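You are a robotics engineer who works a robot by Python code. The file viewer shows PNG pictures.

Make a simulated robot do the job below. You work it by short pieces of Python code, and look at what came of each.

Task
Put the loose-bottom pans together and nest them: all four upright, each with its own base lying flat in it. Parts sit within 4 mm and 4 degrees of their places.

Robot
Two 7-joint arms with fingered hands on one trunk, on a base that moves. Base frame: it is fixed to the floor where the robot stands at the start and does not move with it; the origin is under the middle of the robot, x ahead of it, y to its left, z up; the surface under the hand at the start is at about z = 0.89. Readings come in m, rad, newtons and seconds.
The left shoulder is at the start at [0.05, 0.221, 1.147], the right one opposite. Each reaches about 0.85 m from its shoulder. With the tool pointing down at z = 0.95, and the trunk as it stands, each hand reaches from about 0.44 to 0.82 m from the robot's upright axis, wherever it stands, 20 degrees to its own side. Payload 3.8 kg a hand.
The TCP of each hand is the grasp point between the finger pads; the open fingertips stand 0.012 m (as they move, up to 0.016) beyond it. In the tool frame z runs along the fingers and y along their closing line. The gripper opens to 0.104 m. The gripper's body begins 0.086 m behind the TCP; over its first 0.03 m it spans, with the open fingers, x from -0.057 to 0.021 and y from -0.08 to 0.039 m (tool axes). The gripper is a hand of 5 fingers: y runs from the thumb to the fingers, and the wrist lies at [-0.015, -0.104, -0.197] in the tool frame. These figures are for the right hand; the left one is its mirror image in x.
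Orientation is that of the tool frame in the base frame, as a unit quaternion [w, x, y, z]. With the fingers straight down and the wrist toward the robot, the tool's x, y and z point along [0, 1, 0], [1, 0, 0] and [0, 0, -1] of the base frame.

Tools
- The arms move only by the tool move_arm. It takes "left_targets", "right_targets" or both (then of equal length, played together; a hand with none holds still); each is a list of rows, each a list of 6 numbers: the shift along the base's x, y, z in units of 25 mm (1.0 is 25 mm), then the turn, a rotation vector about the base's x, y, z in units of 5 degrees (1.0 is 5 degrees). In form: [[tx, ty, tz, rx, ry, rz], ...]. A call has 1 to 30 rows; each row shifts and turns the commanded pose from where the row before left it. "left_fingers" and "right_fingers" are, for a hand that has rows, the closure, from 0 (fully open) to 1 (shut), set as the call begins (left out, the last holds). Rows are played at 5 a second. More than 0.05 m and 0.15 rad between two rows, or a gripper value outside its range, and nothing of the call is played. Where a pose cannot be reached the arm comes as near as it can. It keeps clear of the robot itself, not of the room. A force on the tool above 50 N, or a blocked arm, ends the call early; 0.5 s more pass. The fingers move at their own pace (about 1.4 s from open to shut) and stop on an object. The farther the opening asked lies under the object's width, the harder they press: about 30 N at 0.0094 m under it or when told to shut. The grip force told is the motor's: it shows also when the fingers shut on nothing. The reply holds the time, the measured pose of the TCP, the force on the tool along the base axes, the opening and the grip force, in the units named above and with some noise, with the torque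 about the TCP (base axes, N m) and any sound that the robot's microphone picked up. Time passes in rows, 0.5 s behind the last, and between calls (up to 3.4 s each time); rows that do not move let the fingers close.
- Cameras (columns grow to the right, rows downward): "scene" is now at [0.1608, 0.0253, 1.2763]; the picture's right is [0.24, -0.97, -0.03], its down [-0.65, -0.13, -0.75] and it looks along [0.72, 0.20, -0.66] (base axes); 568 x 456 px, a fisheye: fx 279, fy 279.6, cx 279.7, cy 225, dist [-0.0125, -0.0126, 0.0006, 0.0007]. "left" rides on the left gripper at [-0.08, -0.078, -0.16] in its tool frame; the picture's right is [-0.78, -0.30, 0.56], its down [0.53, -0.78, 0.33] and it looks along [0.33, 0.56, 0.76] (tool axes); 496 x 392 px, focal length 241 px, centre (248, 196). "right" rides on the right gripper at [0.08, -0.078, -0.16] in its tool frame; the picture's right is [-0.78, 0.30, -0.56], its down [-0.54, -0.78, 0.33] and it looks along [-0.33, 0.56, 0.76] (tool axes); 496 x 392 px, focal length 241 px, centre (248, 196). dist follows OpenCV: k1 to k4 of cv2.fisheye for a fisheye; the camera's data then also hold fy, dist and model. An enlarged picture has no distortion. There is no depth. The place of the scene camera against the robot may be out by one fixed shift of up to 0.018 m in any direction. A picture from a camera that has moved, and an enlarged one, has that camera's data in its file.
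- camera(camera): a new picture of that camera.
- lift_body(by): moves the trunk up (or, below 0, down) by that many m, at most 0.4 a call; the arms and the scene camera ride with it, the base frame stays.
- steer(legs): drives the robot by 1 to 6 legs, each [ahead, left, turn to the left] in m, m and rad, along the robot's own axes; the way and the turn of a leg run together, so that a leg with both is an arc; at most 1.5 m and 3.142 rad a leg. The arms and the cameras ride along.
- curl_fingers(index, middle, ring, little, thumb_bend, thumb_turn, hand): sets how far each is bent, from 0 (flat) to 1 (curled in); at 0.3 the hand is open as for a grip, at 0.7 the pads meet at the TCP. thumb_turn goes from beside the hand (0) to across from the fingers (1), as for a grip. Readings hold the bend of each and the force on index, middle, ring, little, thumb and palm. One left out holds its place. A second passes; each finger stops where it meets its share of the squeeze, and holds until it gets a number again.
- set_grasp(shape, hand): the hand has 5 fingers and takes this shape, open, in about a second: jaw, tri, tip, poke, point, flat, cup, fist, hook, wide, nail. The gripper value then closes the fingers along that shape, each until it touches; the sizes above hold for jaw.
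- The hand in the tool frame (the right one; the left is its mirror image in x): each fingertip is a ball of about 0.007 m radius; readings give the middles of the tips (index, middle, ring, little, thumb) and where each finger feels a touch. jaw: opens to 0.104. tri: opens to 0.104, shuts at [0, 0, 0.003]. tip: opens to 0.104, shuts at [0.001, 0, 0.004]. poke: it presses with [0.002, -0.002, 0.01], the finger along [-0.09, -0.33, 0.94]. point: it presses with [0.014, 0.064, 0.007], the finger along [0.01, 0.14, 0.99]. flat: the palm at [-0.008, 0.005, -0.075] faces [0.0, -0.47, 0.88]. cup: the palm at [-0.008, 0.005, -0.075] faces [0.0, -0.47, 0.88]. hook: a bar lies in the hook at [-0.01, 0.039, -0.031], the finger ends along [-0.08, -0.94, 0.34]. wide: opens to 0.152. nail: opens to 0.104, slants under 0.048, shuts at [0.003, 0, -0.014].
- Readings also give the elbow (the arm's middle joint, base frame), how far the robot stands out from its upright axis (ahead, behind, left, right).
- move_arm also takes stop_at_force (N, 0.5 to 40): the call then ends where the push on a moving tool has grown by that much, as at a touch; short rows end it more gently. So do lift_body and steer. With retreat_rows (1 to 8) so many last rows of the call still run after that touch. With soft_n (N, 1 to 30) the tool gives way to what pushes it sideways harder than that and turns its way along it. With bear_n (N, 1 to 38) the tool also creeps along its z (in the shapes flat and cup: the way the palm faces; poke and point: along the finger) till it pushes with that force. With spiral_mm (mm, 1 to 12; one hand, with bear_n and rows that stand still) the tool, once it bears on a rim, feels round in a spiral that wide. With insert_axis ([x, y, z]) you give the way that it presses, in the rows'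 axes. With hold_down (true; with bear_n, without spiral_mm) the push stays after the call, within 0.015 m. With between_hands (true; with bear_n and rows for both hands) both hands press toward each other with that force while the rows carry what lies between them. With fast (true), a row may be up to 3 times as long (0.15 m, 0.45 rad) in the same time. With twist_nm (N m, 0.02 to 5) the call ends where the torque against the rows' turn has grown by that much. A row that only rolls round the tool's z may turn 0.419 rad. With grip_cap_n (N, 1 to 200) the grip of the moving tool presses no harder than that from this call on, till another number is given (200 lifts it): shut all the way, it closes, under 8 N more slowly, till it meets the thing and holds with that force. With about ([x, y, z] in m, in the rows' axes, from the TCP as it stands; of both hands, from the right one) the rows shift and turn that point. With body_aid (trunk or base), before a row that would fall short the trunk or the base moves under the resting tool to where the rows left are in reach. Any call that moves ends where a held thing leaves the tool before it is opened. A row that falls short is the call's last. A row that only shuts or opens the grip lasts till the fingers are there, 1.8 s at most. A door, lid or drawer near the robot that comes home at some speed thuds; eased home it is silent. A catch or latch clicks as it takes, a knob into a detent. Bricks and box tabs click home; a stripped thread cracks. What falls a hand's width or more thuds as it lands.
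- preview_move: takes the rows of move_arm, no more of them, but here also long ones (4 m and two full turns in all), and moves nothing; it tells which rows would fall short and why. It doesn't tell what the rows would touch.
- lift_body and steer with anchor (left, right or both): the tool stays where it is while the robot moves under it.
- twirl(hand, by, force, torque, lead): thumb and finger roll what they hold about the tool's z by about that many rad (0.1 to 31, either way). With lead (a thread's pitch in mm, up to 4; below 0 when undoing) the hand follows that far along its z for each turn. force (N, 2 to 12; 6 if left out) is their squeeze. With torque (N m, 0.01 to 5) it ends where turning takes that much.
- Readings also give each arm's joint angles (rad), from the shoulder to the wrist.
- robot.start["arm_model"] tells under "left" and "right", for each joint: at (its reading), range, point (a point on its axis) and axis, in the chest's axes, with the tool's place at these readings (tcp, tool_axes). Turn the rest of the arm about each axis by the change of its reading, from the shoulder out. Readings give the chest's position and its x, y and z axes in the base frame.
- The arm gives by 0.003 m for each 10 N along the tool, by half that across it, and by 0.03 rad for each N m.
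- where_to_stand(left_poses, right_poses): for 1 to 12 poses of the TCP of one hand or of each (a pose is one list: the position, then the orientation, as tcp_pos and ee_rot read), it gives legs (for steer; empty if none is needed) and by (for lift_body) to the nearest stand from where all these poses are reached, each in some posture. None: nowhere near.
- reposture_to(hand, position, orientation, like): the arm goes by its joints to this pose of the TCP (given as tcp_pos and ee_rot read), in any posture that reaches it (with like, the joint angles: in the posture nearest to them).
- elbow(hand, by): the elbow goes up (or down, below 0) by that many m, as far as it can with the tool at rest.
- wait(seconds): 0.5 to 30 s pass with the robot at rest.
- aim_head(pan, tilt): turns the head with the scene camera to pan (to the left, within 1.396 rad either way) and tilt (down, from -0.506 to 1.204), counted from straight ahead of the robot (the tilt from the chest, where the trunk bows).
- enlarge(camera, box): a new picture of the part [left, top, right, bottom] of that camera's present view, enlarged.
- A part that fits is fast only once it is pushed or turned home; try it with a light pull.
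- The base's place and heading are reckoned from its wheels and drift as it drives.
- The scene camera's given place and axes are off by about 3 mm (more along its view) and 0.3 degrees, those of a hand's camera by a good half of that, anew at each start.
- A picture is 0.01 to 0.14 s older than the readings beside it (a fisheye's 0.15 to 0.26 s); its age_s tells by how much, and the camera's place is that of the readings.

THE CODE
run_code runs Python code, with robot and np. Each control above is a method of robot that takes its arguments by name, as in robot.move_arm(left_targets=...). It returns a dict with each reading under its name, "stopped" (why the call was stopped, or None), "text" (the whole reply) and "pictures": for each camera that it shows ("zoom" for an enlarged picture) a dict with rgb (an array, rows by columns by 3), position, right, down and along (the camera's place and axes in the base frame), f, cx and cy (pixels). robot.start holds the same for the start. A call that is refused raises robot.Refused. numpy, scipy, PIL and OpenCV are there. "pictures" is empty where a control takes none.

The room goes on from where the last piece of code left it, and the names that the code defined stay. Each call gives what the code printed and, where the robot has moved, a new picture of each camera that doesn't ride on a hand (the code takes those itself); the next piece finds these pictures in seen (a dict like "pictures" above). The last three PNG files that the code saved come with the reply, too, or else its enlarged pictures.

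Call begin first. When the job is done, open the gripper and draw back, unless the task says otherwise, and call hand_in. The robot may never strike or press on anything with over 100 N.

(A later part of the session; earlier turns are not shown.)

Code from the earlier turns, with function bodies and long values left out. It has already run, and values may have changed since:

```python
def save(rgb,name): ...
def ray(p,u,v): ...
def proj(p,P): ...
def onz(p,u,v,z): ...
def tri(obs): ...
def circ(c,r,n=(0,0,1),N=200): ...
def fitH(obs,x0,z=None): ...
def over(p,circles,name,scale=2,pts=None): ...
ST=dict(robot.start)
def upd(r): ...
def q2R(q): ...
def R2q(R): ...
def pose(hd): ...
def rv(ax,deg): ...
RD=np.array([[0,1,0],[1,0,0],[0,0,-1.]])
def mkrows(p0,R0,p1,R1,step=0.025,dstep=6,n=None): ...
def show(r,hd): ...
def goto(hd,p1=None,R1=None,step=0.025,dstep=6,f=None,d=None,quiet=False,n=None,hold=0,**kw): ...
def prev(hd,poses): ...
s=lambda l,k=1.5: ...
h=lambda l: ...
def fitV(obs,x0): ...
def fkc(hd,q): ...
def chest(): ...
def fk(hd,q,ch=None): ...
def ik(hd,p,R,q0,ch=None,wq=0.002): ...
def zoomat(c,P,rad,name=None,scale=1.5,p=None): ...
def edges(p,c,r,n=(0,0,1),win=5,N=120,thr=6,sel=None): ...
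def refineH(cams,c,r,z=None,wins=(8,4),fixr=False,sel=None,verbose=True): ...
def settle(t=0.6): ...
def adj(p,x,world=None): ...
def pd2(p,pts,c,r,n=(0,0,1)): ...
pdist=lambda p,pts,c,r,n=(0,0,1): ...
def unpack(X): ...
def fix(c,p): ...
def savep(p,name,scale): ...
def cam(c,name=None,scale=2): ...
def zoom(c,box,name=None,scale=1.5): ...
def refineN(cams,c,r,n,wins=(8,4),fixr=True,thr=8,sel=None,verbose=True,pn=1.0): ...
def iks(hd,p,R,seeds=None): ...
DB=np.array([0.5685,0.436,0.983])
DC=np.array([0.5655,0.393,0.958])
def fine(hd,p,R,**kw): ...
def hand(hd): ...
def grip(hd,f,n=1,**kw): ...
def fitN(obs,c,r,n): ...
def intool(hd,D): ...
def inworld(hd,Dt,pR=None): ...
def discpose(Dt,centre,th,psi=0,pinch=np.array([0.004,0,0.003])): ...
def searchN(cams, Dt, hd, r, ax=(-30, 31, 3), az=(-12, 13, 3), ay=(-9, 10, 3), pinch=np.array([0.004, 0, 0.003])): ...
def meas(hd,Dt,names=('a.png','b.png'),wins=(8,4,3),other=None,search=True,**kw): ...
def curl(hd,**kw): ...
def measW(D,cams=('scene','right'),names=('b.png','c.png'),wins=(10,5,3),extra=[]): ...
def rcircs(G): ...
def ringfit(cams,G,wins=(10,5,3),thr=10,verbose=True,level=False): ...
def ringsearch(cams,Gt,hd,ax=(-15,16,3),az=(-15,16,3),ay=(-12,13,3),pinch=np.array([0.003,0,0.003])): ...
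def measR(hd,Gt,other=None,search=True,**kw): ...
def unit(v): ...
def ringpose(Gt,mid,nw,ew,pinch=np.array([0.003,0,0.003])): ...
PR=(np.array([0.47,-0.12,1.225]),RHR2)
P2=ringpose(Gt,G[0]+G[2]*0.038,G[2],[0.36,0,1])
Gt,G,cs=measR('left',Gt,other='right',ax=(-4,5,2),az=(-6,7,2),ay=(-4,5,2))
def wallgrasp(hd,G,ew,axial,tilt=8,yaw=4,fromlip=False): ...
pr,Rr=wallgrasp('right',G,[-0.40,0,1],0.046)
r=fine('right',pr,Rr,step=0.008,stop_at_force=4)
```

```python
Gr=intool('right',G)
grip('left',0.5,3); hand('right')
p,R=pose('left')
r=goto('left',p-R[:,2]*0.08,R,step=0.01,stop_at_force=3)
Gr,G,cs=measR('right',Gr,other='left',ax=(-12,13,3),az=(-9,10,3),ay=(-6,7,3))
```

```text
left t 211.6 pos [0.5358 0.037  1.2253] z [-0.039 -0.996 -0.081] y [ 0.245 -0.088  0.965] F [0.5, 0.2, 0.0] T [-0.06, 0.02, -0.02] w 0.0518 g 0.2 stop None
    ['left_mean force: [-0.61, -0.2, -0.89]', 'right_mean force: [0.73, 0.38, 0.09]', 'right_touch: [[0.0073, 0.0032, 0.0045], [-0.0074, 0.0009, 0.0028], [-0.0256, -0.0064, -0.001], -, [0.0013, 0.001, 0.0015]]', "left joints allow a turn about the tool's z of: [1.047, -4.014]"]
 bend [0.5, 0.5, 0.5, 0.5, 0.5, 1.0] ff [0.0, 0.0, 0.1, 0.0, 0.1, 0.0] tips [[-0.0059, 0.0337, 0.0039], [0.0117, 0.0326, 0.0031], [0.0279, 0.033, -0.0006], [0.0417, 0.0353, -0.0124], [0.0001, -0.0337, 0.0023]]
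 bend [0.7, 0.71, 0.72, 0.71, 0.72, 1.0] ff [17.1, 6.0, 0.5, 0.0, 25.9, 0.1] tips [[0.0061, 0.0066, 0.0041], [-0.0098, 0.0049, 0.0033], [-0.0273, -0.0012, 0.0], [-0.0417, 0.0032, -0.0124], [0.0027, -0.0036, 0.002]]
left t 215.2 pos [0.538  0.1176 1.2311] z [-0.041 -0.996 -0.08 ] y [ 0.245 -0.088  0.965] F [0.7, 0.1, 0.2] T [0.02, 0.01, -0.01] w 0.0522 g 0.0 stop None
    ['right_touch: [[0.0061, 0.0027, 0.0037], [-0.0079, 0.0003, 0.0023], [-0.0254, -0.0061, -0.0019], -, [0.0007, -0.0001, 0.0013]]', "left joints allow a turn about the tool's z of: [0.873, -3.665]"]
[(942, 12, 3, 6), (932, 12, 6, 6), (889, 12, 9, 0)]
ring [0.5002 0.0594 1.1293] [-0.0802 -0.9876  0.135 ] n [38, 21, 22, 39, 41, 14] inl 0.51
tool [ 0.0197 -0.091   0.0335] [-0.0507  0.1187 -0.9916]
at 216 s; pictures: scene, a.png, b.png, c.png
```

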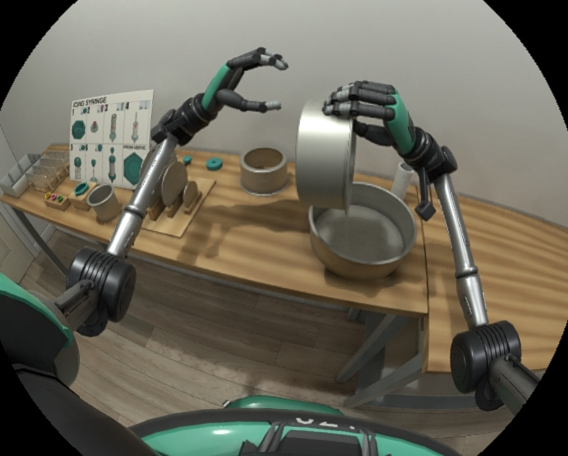

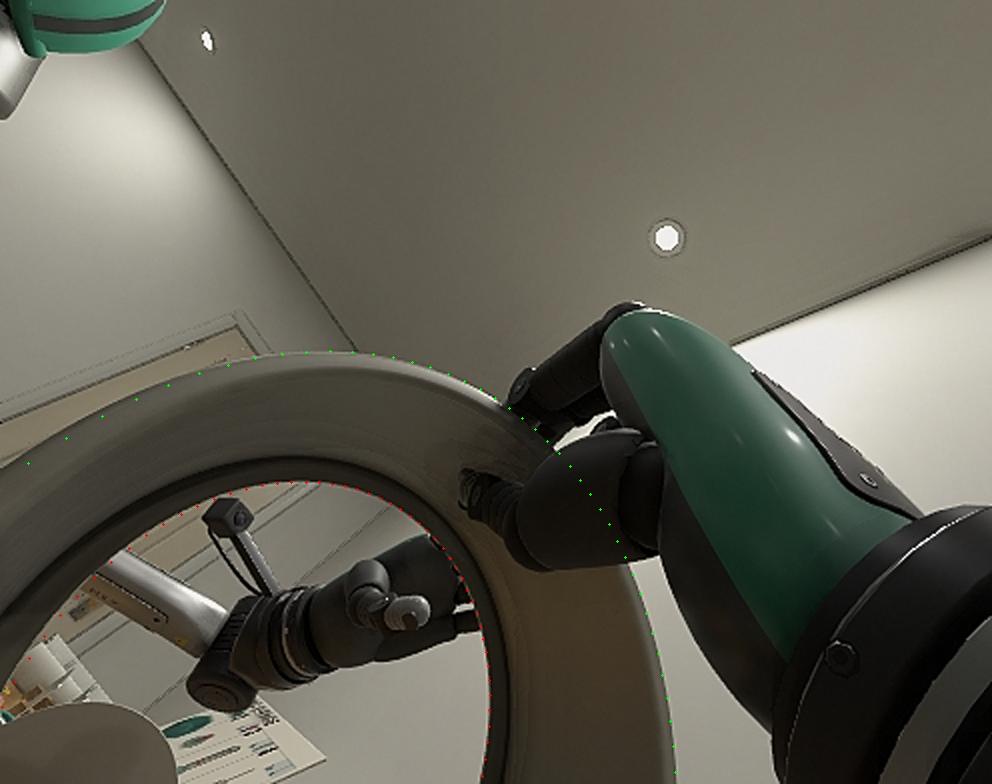

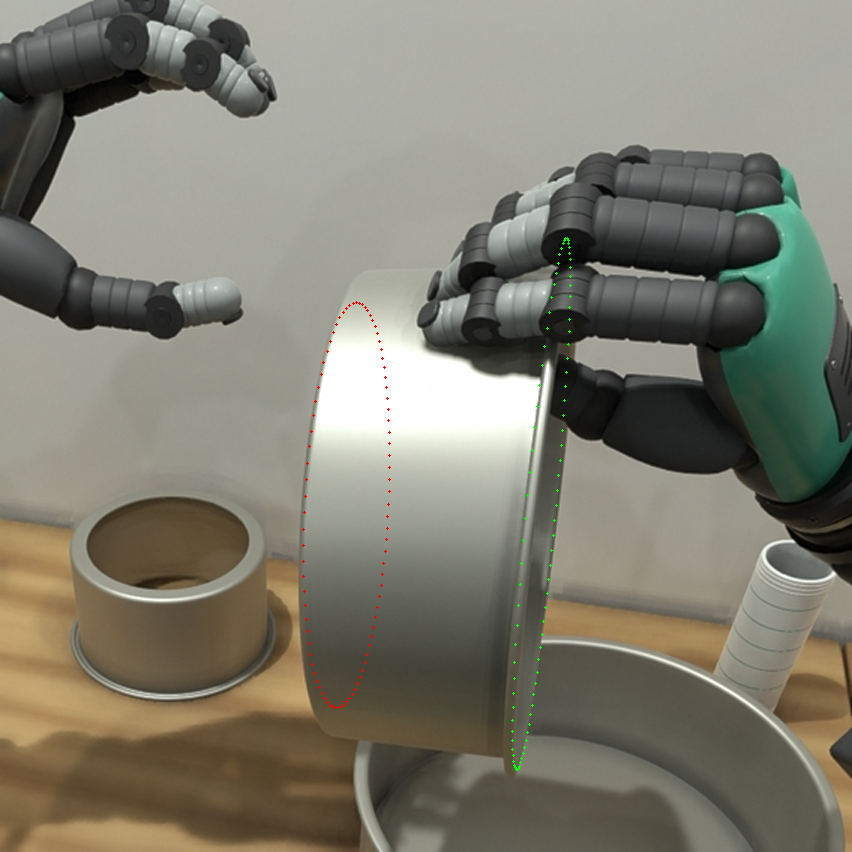

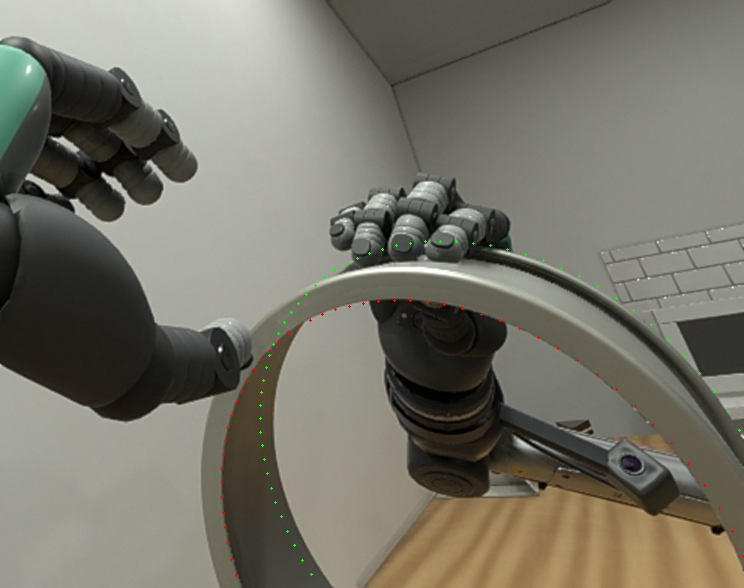

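```python
p,R=pose('left')
goto('left',[0.50,0.22,1.30],rv('x',45)@R)
goto('left',[0.48,0.45,1.28],rv('z',-30)@RD)
e60=[np.cos(np.radians(60)),np.sin(np.radians(60)),0]
P1=ringpose(Gr,[0.50,0.10,1.13],[-0.1,-1,1],[0.1,1,1]); P2=ringpose(Gr,[0.50,0.175,1.05],[0,0,1],e60)
prev('right',[P1,P2,(P2[0]-[0,0,0.125],P2[1])])
goto('right',*P1,step=0.015,dstep=3); goto('right',*P2,step=0.015,dstep=3); hand('right'); print(ST['right_joint angles'])
Gr,G,cs=measR('right',Gr,ax=(-27,4,3),az=(-9,10,3),ay=(-6,7,3))
```

```text
left t 218.4 pos [0.5005 0.2204 1.3017] z [-0.043 -0.651 -0.758] y [ 0.244 -0.743  0.624] F [-0.4, 0.4, 0.5] T [0.0, -0.01, -0.01] w 0.0522 g 0.1 stop None
    ['right_touch: [[0.0066, 0.0024, 0.0037], [-0.008, 0.0003, 0.0035], [-0.0248, -0.0065, -0.0021], -, [-0.0008, 0.0003, 0.0017]]', "left joints allow a turn about the tool's z of: [0.698, -3.316]"]
left t 221.1 pos [0.48   0.4497 1.2777] z [-0.007 -0.004 -1.   ] y [ 0.867 -0.498 -0.004] F [-0.6, 0.0, -1.2] T [-0.01, -0.02, -0.01] w 0.0522 g 0.1 stop None
    ['right_touch: [[0.0072, 0.0024, 0.0027], [-0.0098, -0.0004, 0.0018], [-0.0247, -0.0058, -0.0021], -, [-0.0007, -0.0011, 0.0023]]', "left joints allow a turn about the tool's z of: [0.698, -2.618]"]
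7 every row is in reach
right fingertips at the last pose, as now bent (base frame): [[0.541, 0.257, 0.928], [0.557, 0.249, 0.93], [0.569, 0.239, 0.935], [0.585, 0.237, 0.946], [0.543, 0.245, 0.929]]
right t 224.9 pos [0.5059 0.1566 1.1978] z [ 0.113  0.784 -0.61 ] y [-0.11   0.62   0.777] F [0.3, -0.5, 0.0] T [0.08, -0.01, -0.01] w 0.0 g 30.0 stop None
    ['right_touch: [[0.0063, 0.0001, 0.0042], [-0.0099, 0.0003, 0.0044], [-0.0257, -0.0059, -0.0008], -, [-0.0011, -0.0014, 0.0024]]', "right joints allow a turn about the tool's z of: [0.524, -2.094]"]
right t 229.3 pos [0.5478 0.2493 1.0559] z [ 0.086  0.094 -0.992] y [0.338 0.934 0.118] F [-0.6, -0.3, 0.6] T [0.16, -0.07, 0.04] w 0.0 g 29.9 stop None
    ['right_touch: [[0.0059, 0.0013, 0.0036], [-0.009, 0.0011, 0.0062], [-0.0246, -0.0053, 0.0003], -, [-0.0007, -0.0016, 0.0007]]', "right joints allow a turn about the tool's z of: [1.222, -0.175]"]
 bend [0.71, 0.71, 0.72, 0.71, 0.71, 1.0] ff [16.7, 7.1, 2.6, 0.1, 26.3, 0.1] tips [[0.0059, 0.0053, 0.0032], [-0.0102, 0.0051, 0.0032], [-0.0264, -0.0009, -0.002], [-0.0417, 0.0032, -0.0124], [-0.0008, -0.006, 0.0019]]
[1.477, -0.234, -1.428, 0.737, 1.55, -0.846, -0.347]
[(937, -18, -9, 3), (929, -21, -9, 3), (911, -18, -6, -3)]
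ring [0.5183 0.1837 0.9841] [-0.143  -0.3178  0.9373] n [59, 15, 53, 79] inl 0.83
tool [ 0.0085 -0.0795  0.0624] [-0.0208 -0.2345 -0.9719]
at 230 s; pictures: scene, a.png, b.png
```

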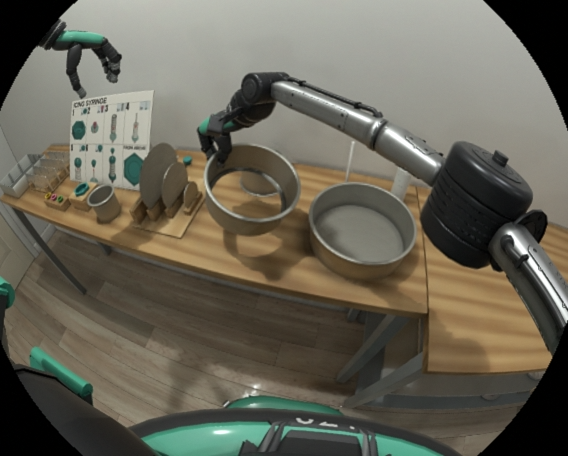

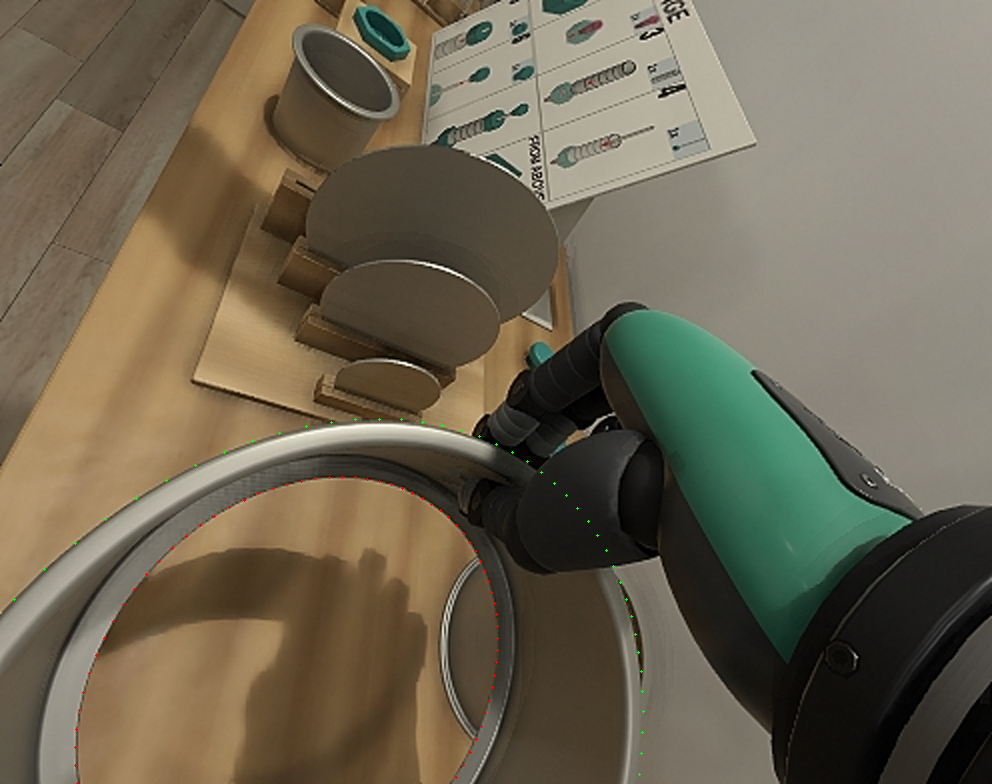

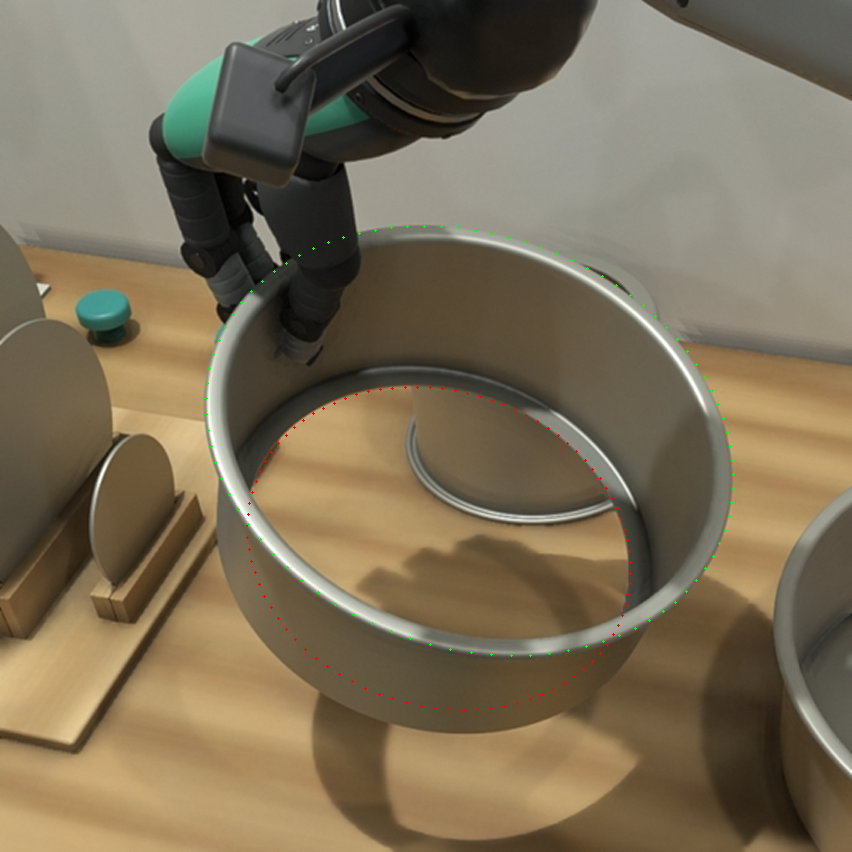

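```python
nw=unit([-0.03,-0.06,1])
P2=ringpose(Gr,[0.50,0.172,1.0],nw,e60)
P3=(P2[0]+[0,0,-0.075],P2[1])
pr_=prev('right',[P2,P3])
if 'every row' in pr_['text']:
    goto('right',*P2,step=0.01,dstep=3)
    goto('right',P2[0]+[0,0,-0.055],P2[1],step=0.008)
    Gr,G,cs=measR('right',Gr,search=False)
```

```text
2 right hand would fall short: row 1, 2 (row 1: joint 2 at its end (1 is at the shoulder); short by 0.026 m and 0.175 rad; the last pose is in reach with the trunk moved by -0.2 m; with body_aid the robot looks for a place from which the rows are in reach)
right fingertips at the last pose, as now bent (base frame): [[0.545, 0.257, 0.932], [0.56, 0.249, 0.932], [0.572, 0.237, 0.939], [0.588, 0.237, 0.948], [0.546, 0.244, 0.935]]
at 230 s; pictures: scene
```

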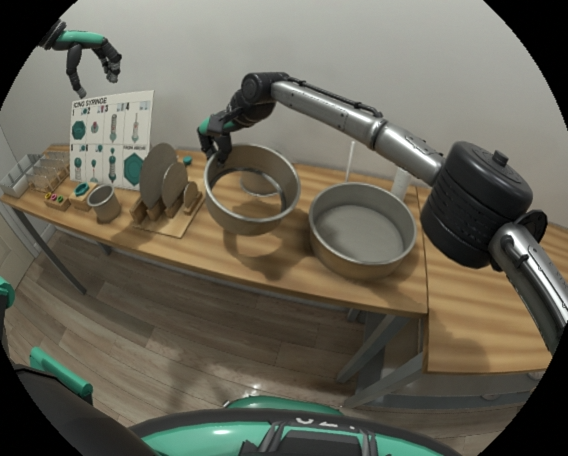

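```python
p,R=pose('right')
r=goto('right',[p[0],p[1]-0.002,0.997],R,step=0.01,stop_at_force=4)
r=goto('right',[p[0],p[1]-0.002,0.96],R,step=0.005,stop_at_force=6); hand('right')
if not r['stopped']: r=goto('right',[p[0],p[1]-0.002,0.938],R,step=0.003,stop_at_force=5,hold=2); hand('right')
Gr,G,cs=measR('right',Gr,ax=(6,28,3),az=(-6,10,3),ay=(-6,7,3))
```

```text
right t 232.8 pos [0.5496 0.2486 0.9963] z [ 0.084  0.095 -0.992] y [0.34  0.933 0.118] F [0.4, -0.7, -0.2] T [0.14, -0.04, 0.0] w 0.0 g 30.1 stop None
    ['right_touch: [[0.0061, 0.0009, 0.0051], [-0.0094, 0.0012, 0.0055], [-0.0247, -0.0052, -0.0007], -, [-0.0008, -0.0025, 0.0011]]', "right joints allow a turn about the tool's z of: [1.047, 0.0]"]
right t 234.8 pos [0.5458 0.2459 0.9632] z [ 0.085  0.09  -0.992] y [0.338 0.934 0.114] F [0.2, -0.3, 0.4] T [-0.05, 0.03, -0.02] w 0.0 g 30.6 stop None
    ['right_touch: [[0.0064, 0.0015, 0.0031], [-0.01, 0.0003, 0.0033], [-0.0252, -0.0049, -0.0006], -, [-0.0002, -0.0009, 0.0013]]', "right joints allow a turn about the tool's z of: [0.0, 0.0]"]
 bend [0.71, 0.71, 0.72, 0.71, 0.71, 1.0] ff [15.6, 5.4, 3.3, 0.0, 24.1, 0.0] tips [[0.0059, 0.0053, 0.0032], [-0.0118, 0.004, 0.0027], [-0.0275, 0.0006, -0.0016], [-0.0417, 0.0032, -0.0124], [-0.0008, -0.006, 0.0019]]
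right t 237.6 pos [0.5474 0.2471 0.9373] z [ 0.085  0.088 -0.992] y [0.339 0.934 0.112] F [-0.2, 0.1, -0.3] T [-0.05, -0.02, -0.01] w 0.0 g 29.5 stop None
    ['left_mean force: [0.06, -0.17, -0.09]', 'right_mean force: [-0.09, 0.14, 0.13]', 'right_touch: [[0.0058, 0.001, 0.003], [-0.0102, 0.0004, 0.0025], [-0.0259, -0.0038, -0.0025], -, [-0.0016, -0.001, 0.0022]]', "right joints allow a turn about the tool's z of: [0.0, 0.0]"]
 bend [0.71, 0.71, 0.72, 0.71, 0.72, 1.0] ff [16.4, 5.5, 3.5, 0.0, 25.2, 0.0] tips [[0.0059, 0.0053, 0.0032], [-0.0112, 0.0045, 0.0029], [-0.0278, 0.001, -0.0007], [-0.0417, 0.0032, -0.0124], [-0.0001, -0.0054, 0.0017]]
[(911, 18, -3, 3), (906, 18, 0, 3), (879, 18, -3, 6)]
ring [0.5115 0.1665 0.8905] [ 0.0349 -0.013   0.9993] n [18, 19, 49, 71] inl 0.52
tool [ 0.007  -0.0922  0.0353] [-0.0862  0.1116 -0.99  ]
at 238 s; pictures: scene, a.png, b.png
```

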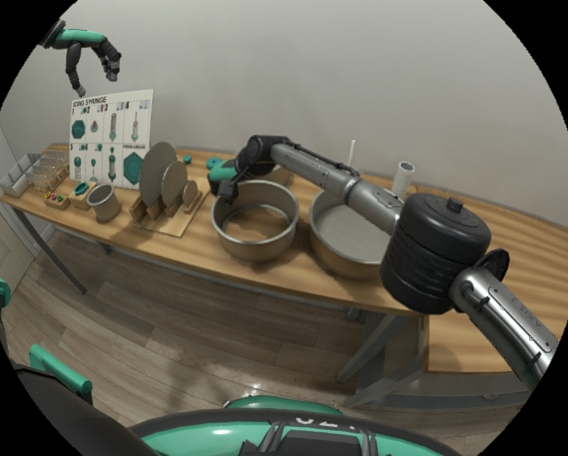

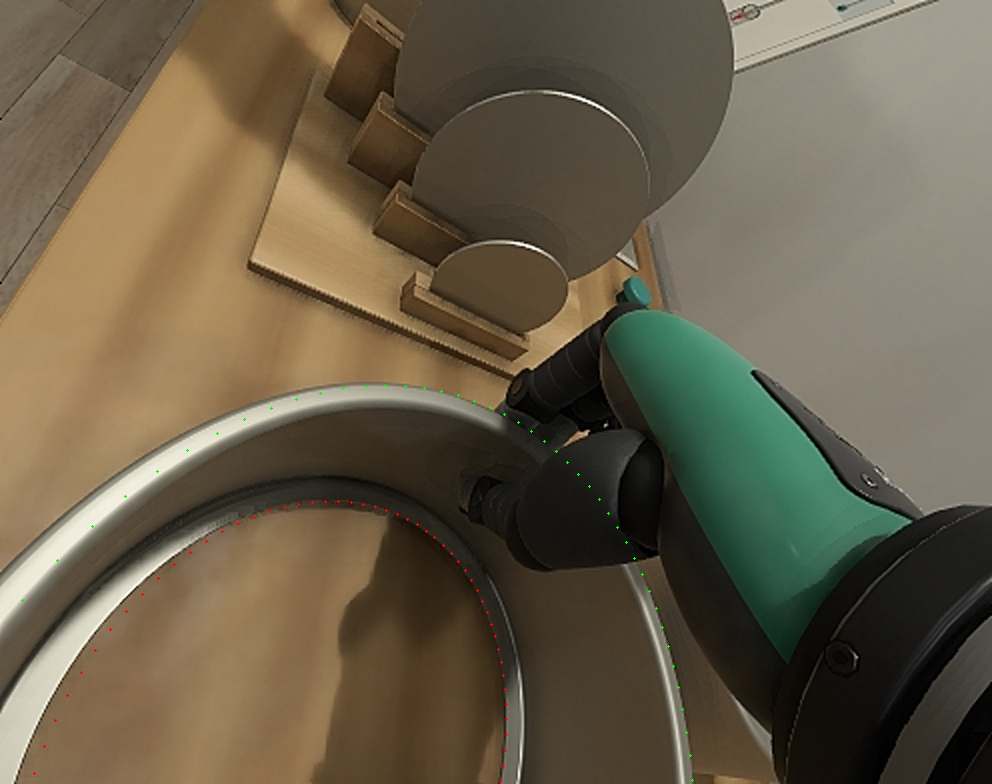

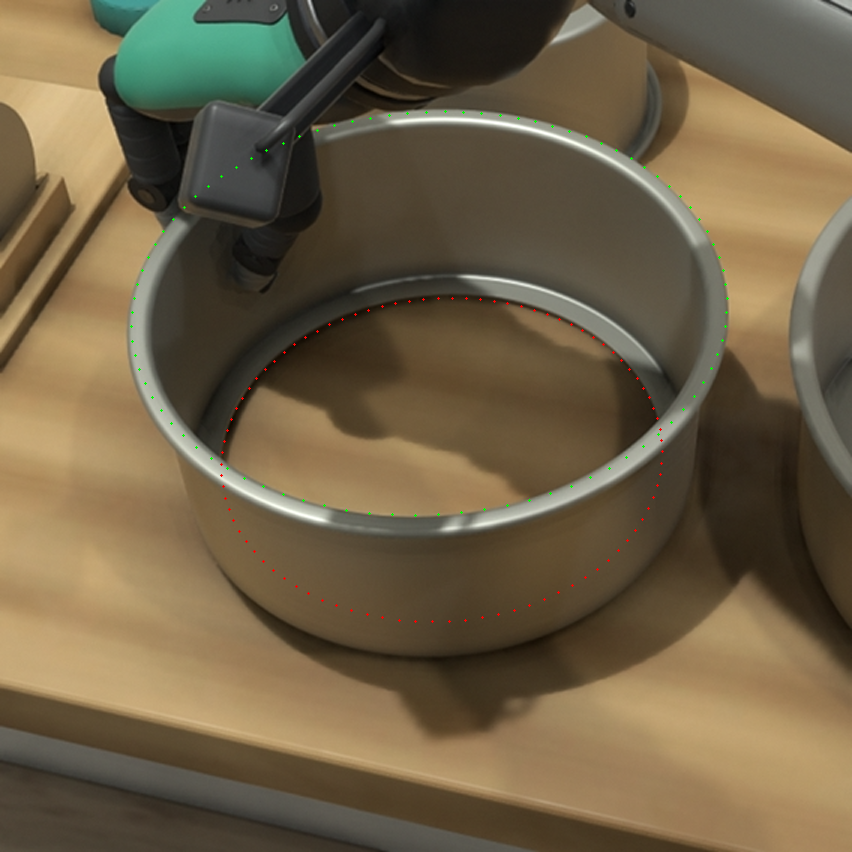

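```python
r=goto('right',d=[0,0,-0.008],step=0.001,stop_at_force=2.5)
grip('right',0.70,3)
r=goto('right',d=[-0.002,-0.004,0.07],step=0.008,stop_at_force=3)
goto('right',[0.50,0.10,1.12],rv('z',45)@RD)
goto('right',[0.48,-0.06,1.15],rv('z',40)@RD); settle()
cs=[zoomat('scene',[0.51,0.165,0.93],0.13),zoomat('right',[0.51,0.165,0.93],0.13)]
GB=ringfit(cs,(np.array([0.509,0.166,0.8895]),0.0889,np.array([0,0,1.])),level=True)
over(cs[0],rcircs(GB),'a.png',1.5);over(cs[1],rcircs(GB),'b.png',1.5)
```

```text
right t 240.2 pos [0.5471 0.2473 0.932 ] z [ 0.085  0.088 -0.992] y [0.339 0.934 0.112] F [0.1, 0.0, 1.8] T [-0.05, 0.03, 0.0] w 0.0 g 30.2 stop stopped in row 8 (right hand): the force on the tool changed by as much as was asked; the commanded pose now lies on the row's line, as far along as the tool got
    ['right_touch: [[0.0059, 0.0008, 0.0036], [-0.0099, 0.0001, 0.0035], [-0.0248, -0.0044, -0.0022], -, [-0.0005, -0.0012, 0.0026]]', "right joints allow a turn about the tool's z of: [0.0, 0.0]", "stopped in row 8 (right hand): the force on the tool changed by as much as was asked; the commanded pose now lies on the row's line, as far along as the tool got"]
right t 242.0 pos [0.5472 0.2474 0.9315] z [ 0.085  0.09  -0.992] y [0.338 0.934 0.114] F [-0.8, -0.7, 0.6] T [0.06, 0.02, 0.0] w 0.0332 g 0.1 stop None
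    ['left_mean force: [0.1, -0.13, 0.23]', 'right_mean force: [-0.09, -0.02, 0.46]', "right joints allow a turn about the tool's z of: [0.0, 0.0]"]
 bend [0.58, 0.58, 0.58, 0.58, 0.57, 1.0] ff [0.0, 0.0, 0.0, 0.0, 0.0, 0.0] tips [[0.0056, 0.0226, 0.0039], [-0.0111, 0.0229, 0.0034], [-0.0282, 0.0233, 0.0002], [-0.0421, 0.0253, -0.0122], [-0.0003, -0.0237, 0.0035]]
right t 245.3 pos [0.5452 0.2431 1.0038] z [ 0.085  0.09  -0.992] y [0.338 0.934 0.114] F [0.0, 0.6, 0.9] T [0.0, 0.04, -0.05] w 0.0333 g 0.0 stop None
    ["right joints allow a turn about the tool's z of: [1.222, -0.175]"]
right t 247.5 pos [0.5004 0.0998 1.1162] z [ 0.005  0.002 -1.   ] y [0.711 0.704 0.005] F [-0.6, 0.7, -0.7] T [-0.02, 0.02, -0.02] w 0.0333 g 0.1 stop None
    ["right joints allow a turn about the tool's z of: [1.92, -1.571]"]
right t 249.5 pos [ 0.4818 -0.059   1.1545] z [-0.003 -0.003 -1.   ] y [ 0.762  0.647 -0.004] F [-0.5, -0.1, -0.4] T [0.0, 0.03, -0.01] w 0.0333 g 0.1 stop None
    ["right joints allow a turn about the tool's z of: [3.142, -2.443]"]
ring [0.5104 0.1659 0.8896] [-0.0002 -0.      1.    ] n [48, 90, 62, 90] inl 0.85
at 250 s; pictures: scene, a.png, b.png
```

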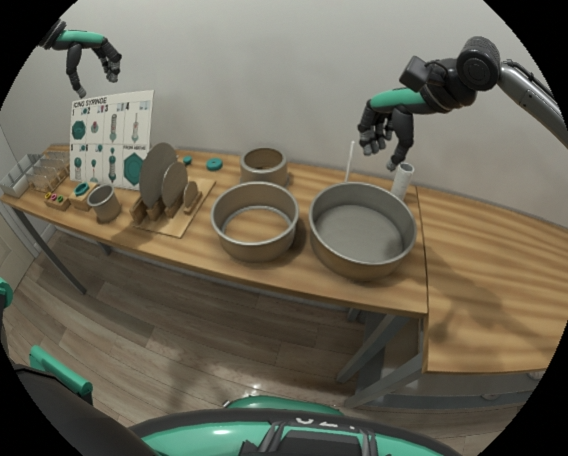

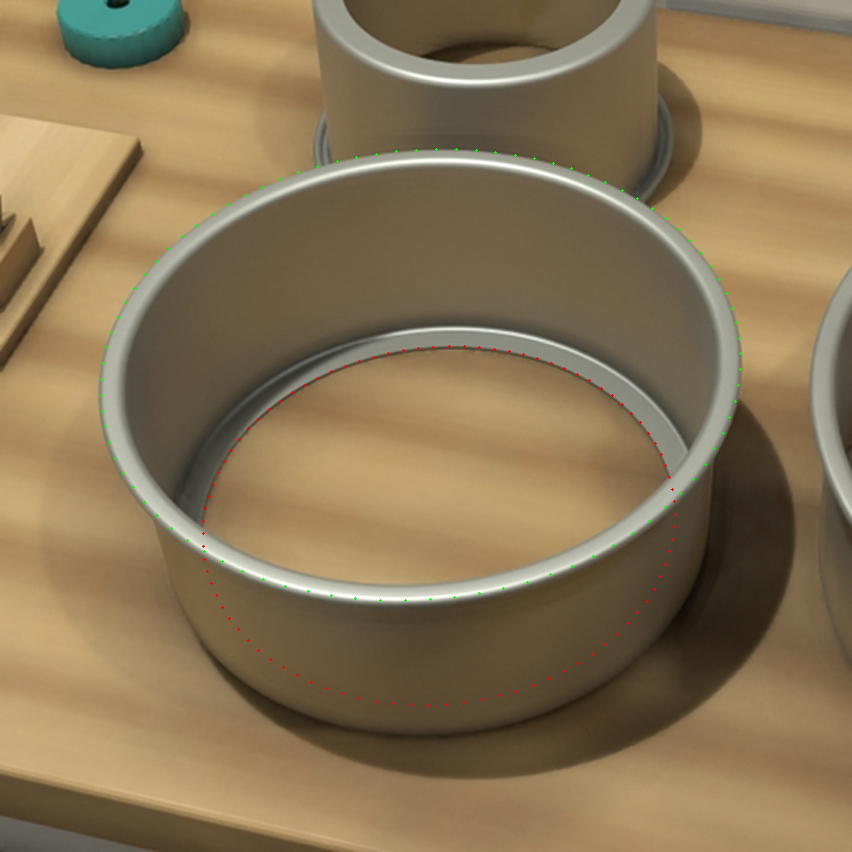

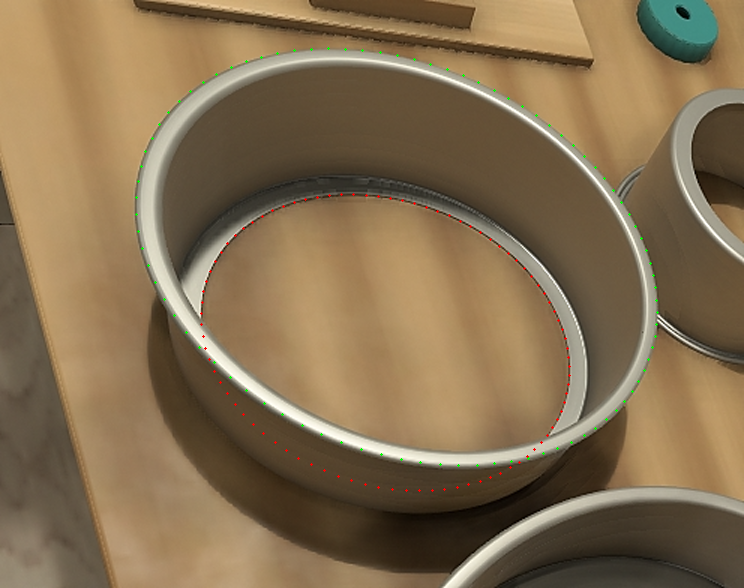

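```python
def tips(hd):
    return np.array(ST[hd+'_fingertips'])
upd(robot.curl_fingers(hand='left',index=0.3,middle=0.3,ring=0.3,little=0.3,thumb_bend=0.6))
for tb in (0.7,0.8,0.9,1.0):
    upd(robot.curl_fingers(hand='left',thumb_bend=tb)); settle(0.5); print(tb,ST['left_bend'],tips('left')[4])
upd(robot.curl_fingers(hand='left',thumb_bend=0.3));settle(1)
for fb in (0.5,0.6,0.7,0.8,0.9,1.0):
    upd(robot.curl_fingers(hand='left',index=fb,middle=fb,ring=fb,little=fb)); settle(0.5); print(fb,ST['left_bend'],tips('left')[:4].tolist())
for sh in ('tri','tip','nail'):
    upd(robot.set_grasp(shape=sh,hand='left')); print(sh,ST['left_bend'],ST['left_fingertips'])
    for f in (0.6,0.9):
        upd(robot.move_arm(left_targets=[[0]*6]*3,left_fingers=f)); print('  ',f,ST['left_width'],ST['left_bend'],ST['left_fingertips'])
upd(robot.set_grasp(shape='jaw',hand='left'));
```

```text
0.7 [0.31, 0.3, 0.3, 0.35, 0.73, 1.0] [-0.0031 -0.0088  0.0031]
0.8 [0.31, 0.3, 0.3, 0.35, 0.81, 1.0] [-0.0056  0.0101 -0.0052]
0.9 [0.31, 0.3, 0.3, 0.35, 1.0, 0.83] [-0.0041  0.0218 -0.0126]
1.0 [0.31, 0.3, 0.3, 0.35, 1.0, 0.8] [-0.0054  0.0291 -0.0201]
0.5 [0.5, 0.5, 0.5, 0.5, 0.34, 1.0] [[-0.0056, 0.0327, 0.0034], [0.0113, 0.0329, 0.0039], [0.0284, 0.0337, 0.0001], [0.043, 0.0361, -0.0118]]
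0.6 [0.6, 0.6, 0.6, 0.6, 0.34, 1.0] [[-0.006, 0.0199, 0.0037], [0.0109, 0.0205, 0.0041], [0.0278, 0.0208, -0.0007], [0.0427, 0.0217, -0.0115]]
0.7 [0.7, 0.69, 0.7, 0.69, 0.34, 1.0] [[-0.0057, 0.0073, 0.004], [0.0107, 0.008, 0.0033], [0.028, 0.0081, 0.0], [0.043, 0.0099, -0.0121]]
0.8 [0.8, 0.8, 0.8, 0.8, 0.35, 1.0] [[-0.0039, -0.0126, -0.0144], [0.01, -0.0102, -0.0158], [0.0246, -0.0111, -0.0201], [0.0359, -0.0073, -0.0268]]
0.9 [0.9, 0.9, 0.9, 0.9, 0.34, 1.0] [[-0.0035, -0.0165, -0.0376], [0.009, -0.0136, -0.039], [0.0247, -0.017, -0.0431], [0.0338, -0.015, -0.0485]]
1.0 [1.0, 1.0, 1.0, 1.0, 0.34, 1.0] [[-0.0048, -0.0052, -0.0578], [0.0086, -0.0064, -0.058], [0.0239, -0.0097, -0.0609], [0.0359, -0.0088, -0.0677]]
tri [0.32, 0.36, 0.97, 0.97, 0.34, 0.99] [[-0.0079, 0.0559, 0.0046], [0.009, 0.0519, 0.0044], [0.0252, -0.0088, -0.0582], [0.0366, -0.0081, -0.0627], [0.0, -0.0606, 0.0008]]
   0.6 0.0412 [0.54, 0.54, 0.95, 0.96, 0.54, 1.0] [[-0.0096, 0.0267, 0.0039], [0.0093, 0.0279, 0.0036], [0.0256, -0.0081, -0.0549], [0.0371, -0.0088, -0.0618], [-0.0003, -0.0292, 0.0029]]
   0.9 0.0123 [0.66, 0.66, 0.95, 0.96, 0.65, 1.0] [[-0.0095, 0.0119, 0.0042], [0.009, 0.0121, 0.0044], [0.0256, -0.0081, -0.0549], [0.0371, -0.0088, -0.0618], [0.0, -0.0148, 0.0029]]
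tip [0.32, 0.92, 0.95, 0.96, 0.33, 0.97] [[-0.0006, 0.0555, 0.0024], [0.0081, -0.0047, -0.0449], [0.0256, -0.0081, -0.0549], [0.0371, -0.0088, -0.0618], [0.0004, -0.0582, 0.0016]]
   0.6 0.04 [0.53, 0.93, 0.95, 0.96, 0.55, 1.0] [[-0.0005, 0.0279, 0.0034], [0.0093, -0.0042, -0.0467], [0.0262, -0.0067, -0.0546], [0.0364, -0.0081, -0.062], [-0.0003, -0.0279, 0.0032]]
   0.9 0.0093 [0.66, 0.93, 0.95, 0.96, 0.66, 1.0] [[-0.001, 0.0105, 0.0038], [0.0093, -0.0042, -0.0467], [0.0262, -0.0067, -0.0546], [0.0372, -0.0077, -0.0614], [0.0009, -0.0127, 0.0031]]
nail [0.31, 0.93, 0.95, 0.96, 0.34, 0.98] [[-0.0006, 0.0573, 0.0026], [0.0093, -0.0042, -0.0467], [0.0248, -0.007, -0.0567], [0.0372, -0.0077, -0.0614], [0.0003, -0.0582, 0.0019]]
   0.6 0.0411 [0.63, 0.93, 0.95, 0.96, 0.42, 1.0] [[-0.0013, 0.028, -0.0142], [0.0093, -0.0042, -0.0467], [0.0245, -0.0074, -0.055], [0.0364, -0.0081, -0.0602], [-0.0014, -0.0281, -0.0153]]
   0.9 0.0102 [0.74, 0.93, 0.95, 0.96, 0.5, 1.0] [[-0.0035, 0.0118, -0.014], [0.0087, -0.0041, -0.0479], [0.0245, -0.0074, -0.055], [0.0367, -0.008, -0.0608], [-0.0026, -0.0128, -0.0147]]
at 284 s; pictures: scene
```

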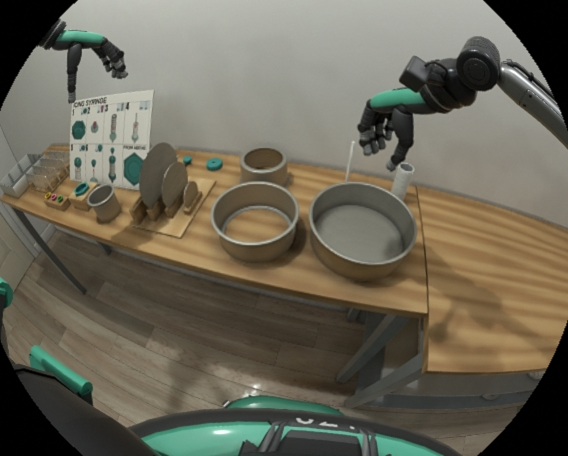

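```python
def rackgrasp(Dc,r,depth,phi,beta,off=0.0105):
    R0=rv('z',-3.5)@rv('y',-phi)@rv('z',90)@RD; R=R0@rv('x',-beta)
    n=R0[:,1]; e=R0[:,2]; contact=Dc-e*(r-depth)
    # contact point in the tool frame
    nt=R.T@n; et=R.T@e; ct=nt*off+et*(-0.004)+np.array([-0.004,0,0])
    return contact-R@ct,R,n,e,ct
pg,Rg,nn_,ee_,ct=rackgrasp(DB,0.0862,0.022,22,22); print(pg,ct)
pre=pg-ee_*0.06+nn_*0.006
prev('left',[(pre+[0,0,0.06],Rg),(pg,Rg)])
goto('right',[0.48,-0.10,1.17],rv('z',45)@RD,quiet=True)
goto('left',pre+[0,0,0.07],Rg)
curl('left',index=0.635,middle=0.61,ring=0.60,little=0.58,thumb_bend=0.6)
fine('left',pre,Rg); print(ST['left_joint angles'])
La=cam('left'); Sa=zoomat('scene',DB+[0,0,0.04],0.14)
Dm=refineN([La,Sa],DB,0.0862,nn_,wins=(6,4),pn=300)
over(La,[Dm,(DC,0.061,nn_)],'a.png'); over(Sa,[Dm,(DC,0.061,nn_)],'b.png',1.5)
```

```text
[0.5416 0.4271 1.0373] [-0.004   0.0112  0.0002]
7 every row is in reach
left fingertips at the last pose, as now bent (base frame): [[0.544, 0.481, 1.057], [0.528, 0.482, 1.05], [0.512, 0.48, 1.045], [0.491, 0.473, 1.053], [0.548, 0.373, 1.016]]
left t 290.7 pos [0.5195 0.4341 1.1615] z [ 0.374  0.356 -0.856] y [-0.087  0.933  0.349] F [-0.9, 0.8, 0.9] T [0.02, 0.01, -0.02] w 0.1031 g 0.0 stop None
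    ["left joints allow a turn about the tool's z of: [5.061, 0.0]"]
left t 291.9 pos [0.5197 0.4338 1.1616] z [ 0.372  0.35  -0.86 ] y [-0.081  0.935  0.345] F [-1.1, 0.0, 0.3] T [-0.03, 0.01, 0.0] w 0.0325 g 0.1 stop None
    ['left_mean force: [-0.04, -0.19, 0.09]', 'right_mean force: [0.28, 0.03, 0.13]']
 bend [0.53, 0.61, 0.6, 0.49, 0.6, 0.98] ff [0.0, 0.1, 0.1, 0.0, 0.1, 0.0] tips [[-0.0068, 0.0252, 0.0073], [0.0106, 0.0197, 0.0044], [0.0273, 0.0205, 0.0014], [0.045, 0.0352, -0.011], [-0.0064, -0.0215, 0.0048]]
left t 294.9 pos [0.5191 0.4359 1.0935] z [ 0.369  0.362 -0.856] y [-0.089  0.931  0.355] F [-0.7, 0.7, -0.4] T [-0.03, 0.0, -0.01] w 0.0232 g 0.0 stop None
    ["left joints allow a turn about the tool's z of: [5.061, -0.698]"]
[1.395, 1.082, -1.475, 1.819, 0.442, -1.941, 2.295]
[0.5675 0.434  0.9841 0.0862] [0.0622 0.998  0.015 ] n [64, 66] inl 0.8
at 295 s; pictures: scene, a.png, b.png
```

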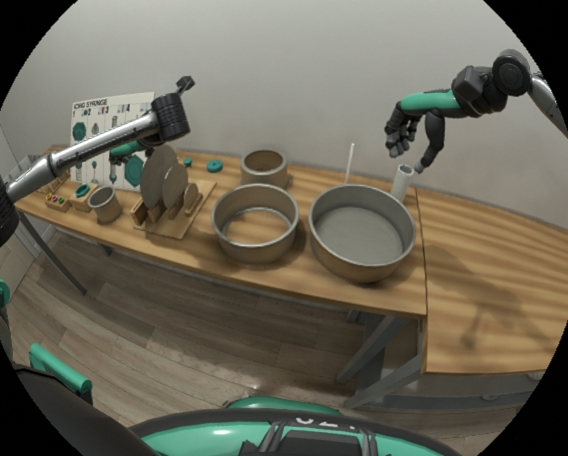

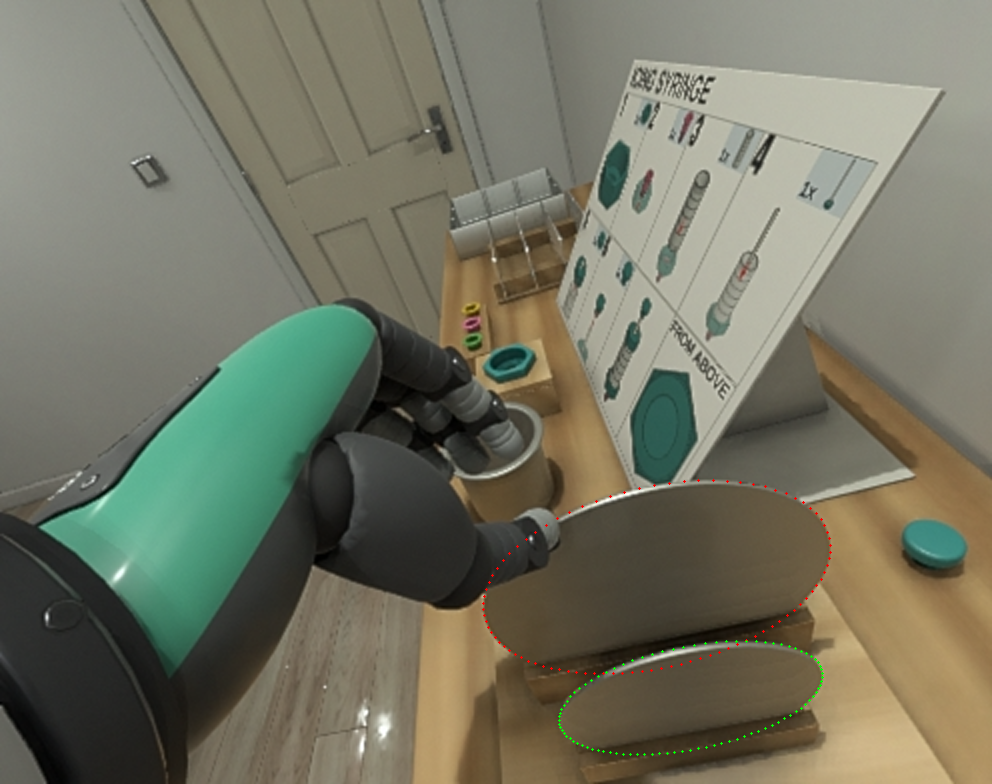

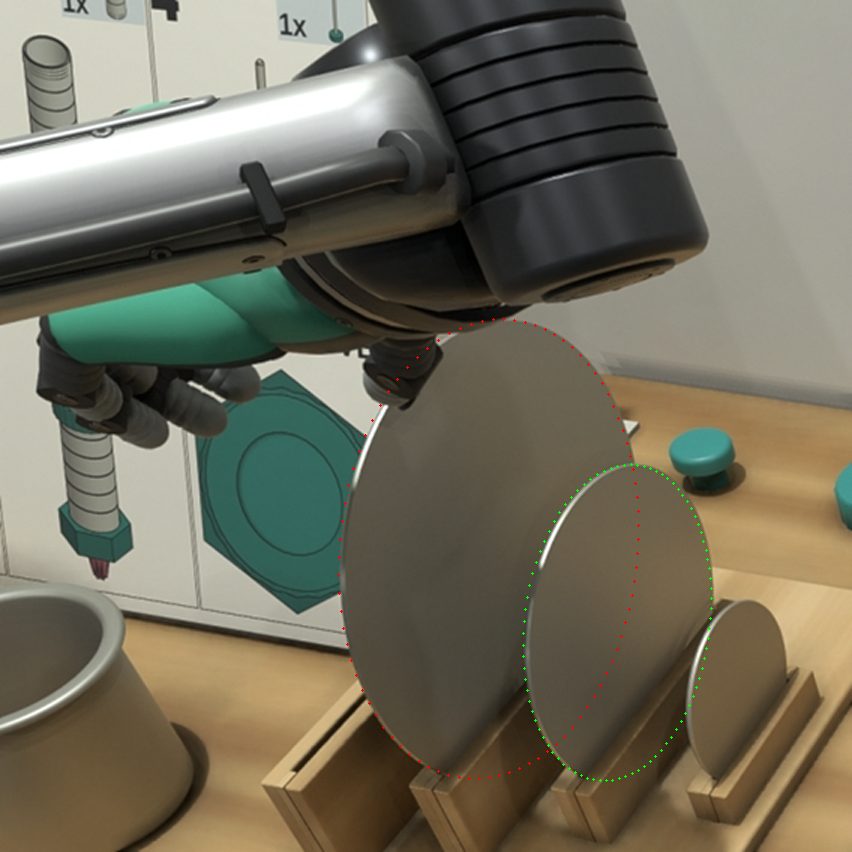

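```python
hand('left')
pg,Rg,nn_,ee_,ct=rackgrasp(Dm[0],0.0862,0.022,22,22,off=0.0090)
r=goto('left',pg+nn_*0.006,Rg,step=0.008,stop_at_force=3)
if not r['stopped']:
    fine('left',pg,Rg,step=0.003); hand('left')
    curl('left',thumb_bend=0.74)
    curl('left',thumb_bend=0.86); r=settle(1.0); show(r,'left'); hand('left')
La=cam('left'); over(La,[Dm,(DC,0.061,nn_)],'a.png')
```

```text
bend [0.63, 0.61, 0.6, 0.57, 0.6, 0.98] ff [0.1, 0.1, 0.0, 0.0, 0.0, 0.1] tips [[-0.0052, 0.0166, 0.0038], [0.0113, 0.018, 0.0041], [0.0273, 0.0205, 0.0014], [0.0415, 0.0268, -0.0114], [-0.0064, -0.0215, 0.0048]]
left t 298.1 pos [0.538  0.432  1.0368] z [ 0.363  0.351 -0.863] y [-0.078  0.934  0.348] F [-0.3, 0.2, -0.3] T [0.02, -0.04, 0.04] w 0.0232 g 0.0 stop None
    ["left joints allow a turn about the tool's z of: [1.92, -0.873]"]
left t 300.2 pos [0.5403 0.4256 1.0382] z [ 0.37   0.352 -0.86 ] y [-0.083  0.934  0.346] F [0.4, 0.0, -0.2] T [-0.02, -0.01, 0.02] w 0.0236 g 0.4 stop None
    ["left joints allow a turn about the tool's z of: [1.92, -0.698]"]
 bend [0.63, 0.61, 0.6, 0.57, 0.6, 0.98] ff [0.1, 0.1, 0.0, 0.0, 0.0, 0.0] tips [[-0.0052, 0.0166, 0.0038], [0.0113, 0.018, 0.0041], [0.0273, 0.0205, 0.0014], [0.0415, 0.0268, -0.0114], [-0.0064, -0.0215, 0.0048]]
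left t 301.6 pos [0.5403 0.4256 1.0382] z [ 0.37   0.352 -0.86 ] y [-0.083  0.934  0.346] F [0.0, 0.2, 0.1] T [0.05, 0.0, -0.01] w 0.0033 g 0.0 stop None
    ['left_mean force: [-0.12, -0.08, -0.06]', 'right_mean force: [-0.26, 0.27, -0.03]']
 bend [0.63, 0.61, 0.6, 0.57, 0.74, 0.99] ff [0.1, 0.0, 0.0, 0.0, 0.1, 0.1] tips [[-0.0052, 0.0166, 0.0038], [0.0113, 0.018, 0.0041], [0.0273, 0.0205, 0.0014], [0.0415, 0.0268, -0.0114], [-0.0074, -0.0011, 0.0009]]
left t 302.8 pos [0.5428 0.424  1.0386] z [ 0.376  0.348 -0.859] y [-0.072  0.935  0.347] F [0.6, -1.5, -0.2] T [-0.05, -0.03, -0.33] w 0.002 g 29.6 stop None
    ['left_mean force: [0.43, -0.64, -0.09]', 'left_touch: [[-0.0069, 0.0265, -0.0183], [0.0103, 0.0181, 0.0032], [0.0275, 0.019, -0.0024], -, [-0.0039, 0.0194, -0.0029]]', 'right_mean force: [0.24, -0.03, 0.19]']
 bend [0.56, 0.58, 0.58, 0.57, 0.79, 1.0] ff [14.0, 7.9, 7.2, 0.1, 29.8, 0.0] tips [[-0.0066, 0.0233, 0.0046], [0.01, 0.0227, 0.0034], [0.0284, 0.0234, 0.0004], [0.0415, 0.0268, -0.0114], [-0.0078, 0.0156, -0.0098]]
left t 303.8 pos [0.5434 0.4243 1.0383] z [ 0.374  0.348 -0.86 ] y [-0.072  0.935  0.347] F [0.8, -1.3, -1.0] T [0.01, 0.0, -0.35] w 0.0016 g 32.0 stop None
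    ['left_mean force: [0.79, -1.57, 0.13]', 'left_touch: [[-0.0074, 0.0274, -0.0179], [0.0113, 0.0165, 0.004], [0.0271, 0.018, 0.0006], -, [-0.0037, 0.0186, -0.0035]]', 'right_mean force: [-0.01, -0.06, -0.03]']
 bend [0.57, 0.58, 0.58, 0.57, 0.79, 1.0] ff [13.2, 9.7, 8.3, 0.1, 32.9, 0.1] tips [[-0.0066, 0.0233, 0.0046], [0.0109, 0.0211, 0.0047], [0.0274, 0.0221, 0.001], [0.0415, 0.0268, -0.0114], [-0.0076, 0.0146, -0.01]]
at 304 s; pictures: scene, a.png
```

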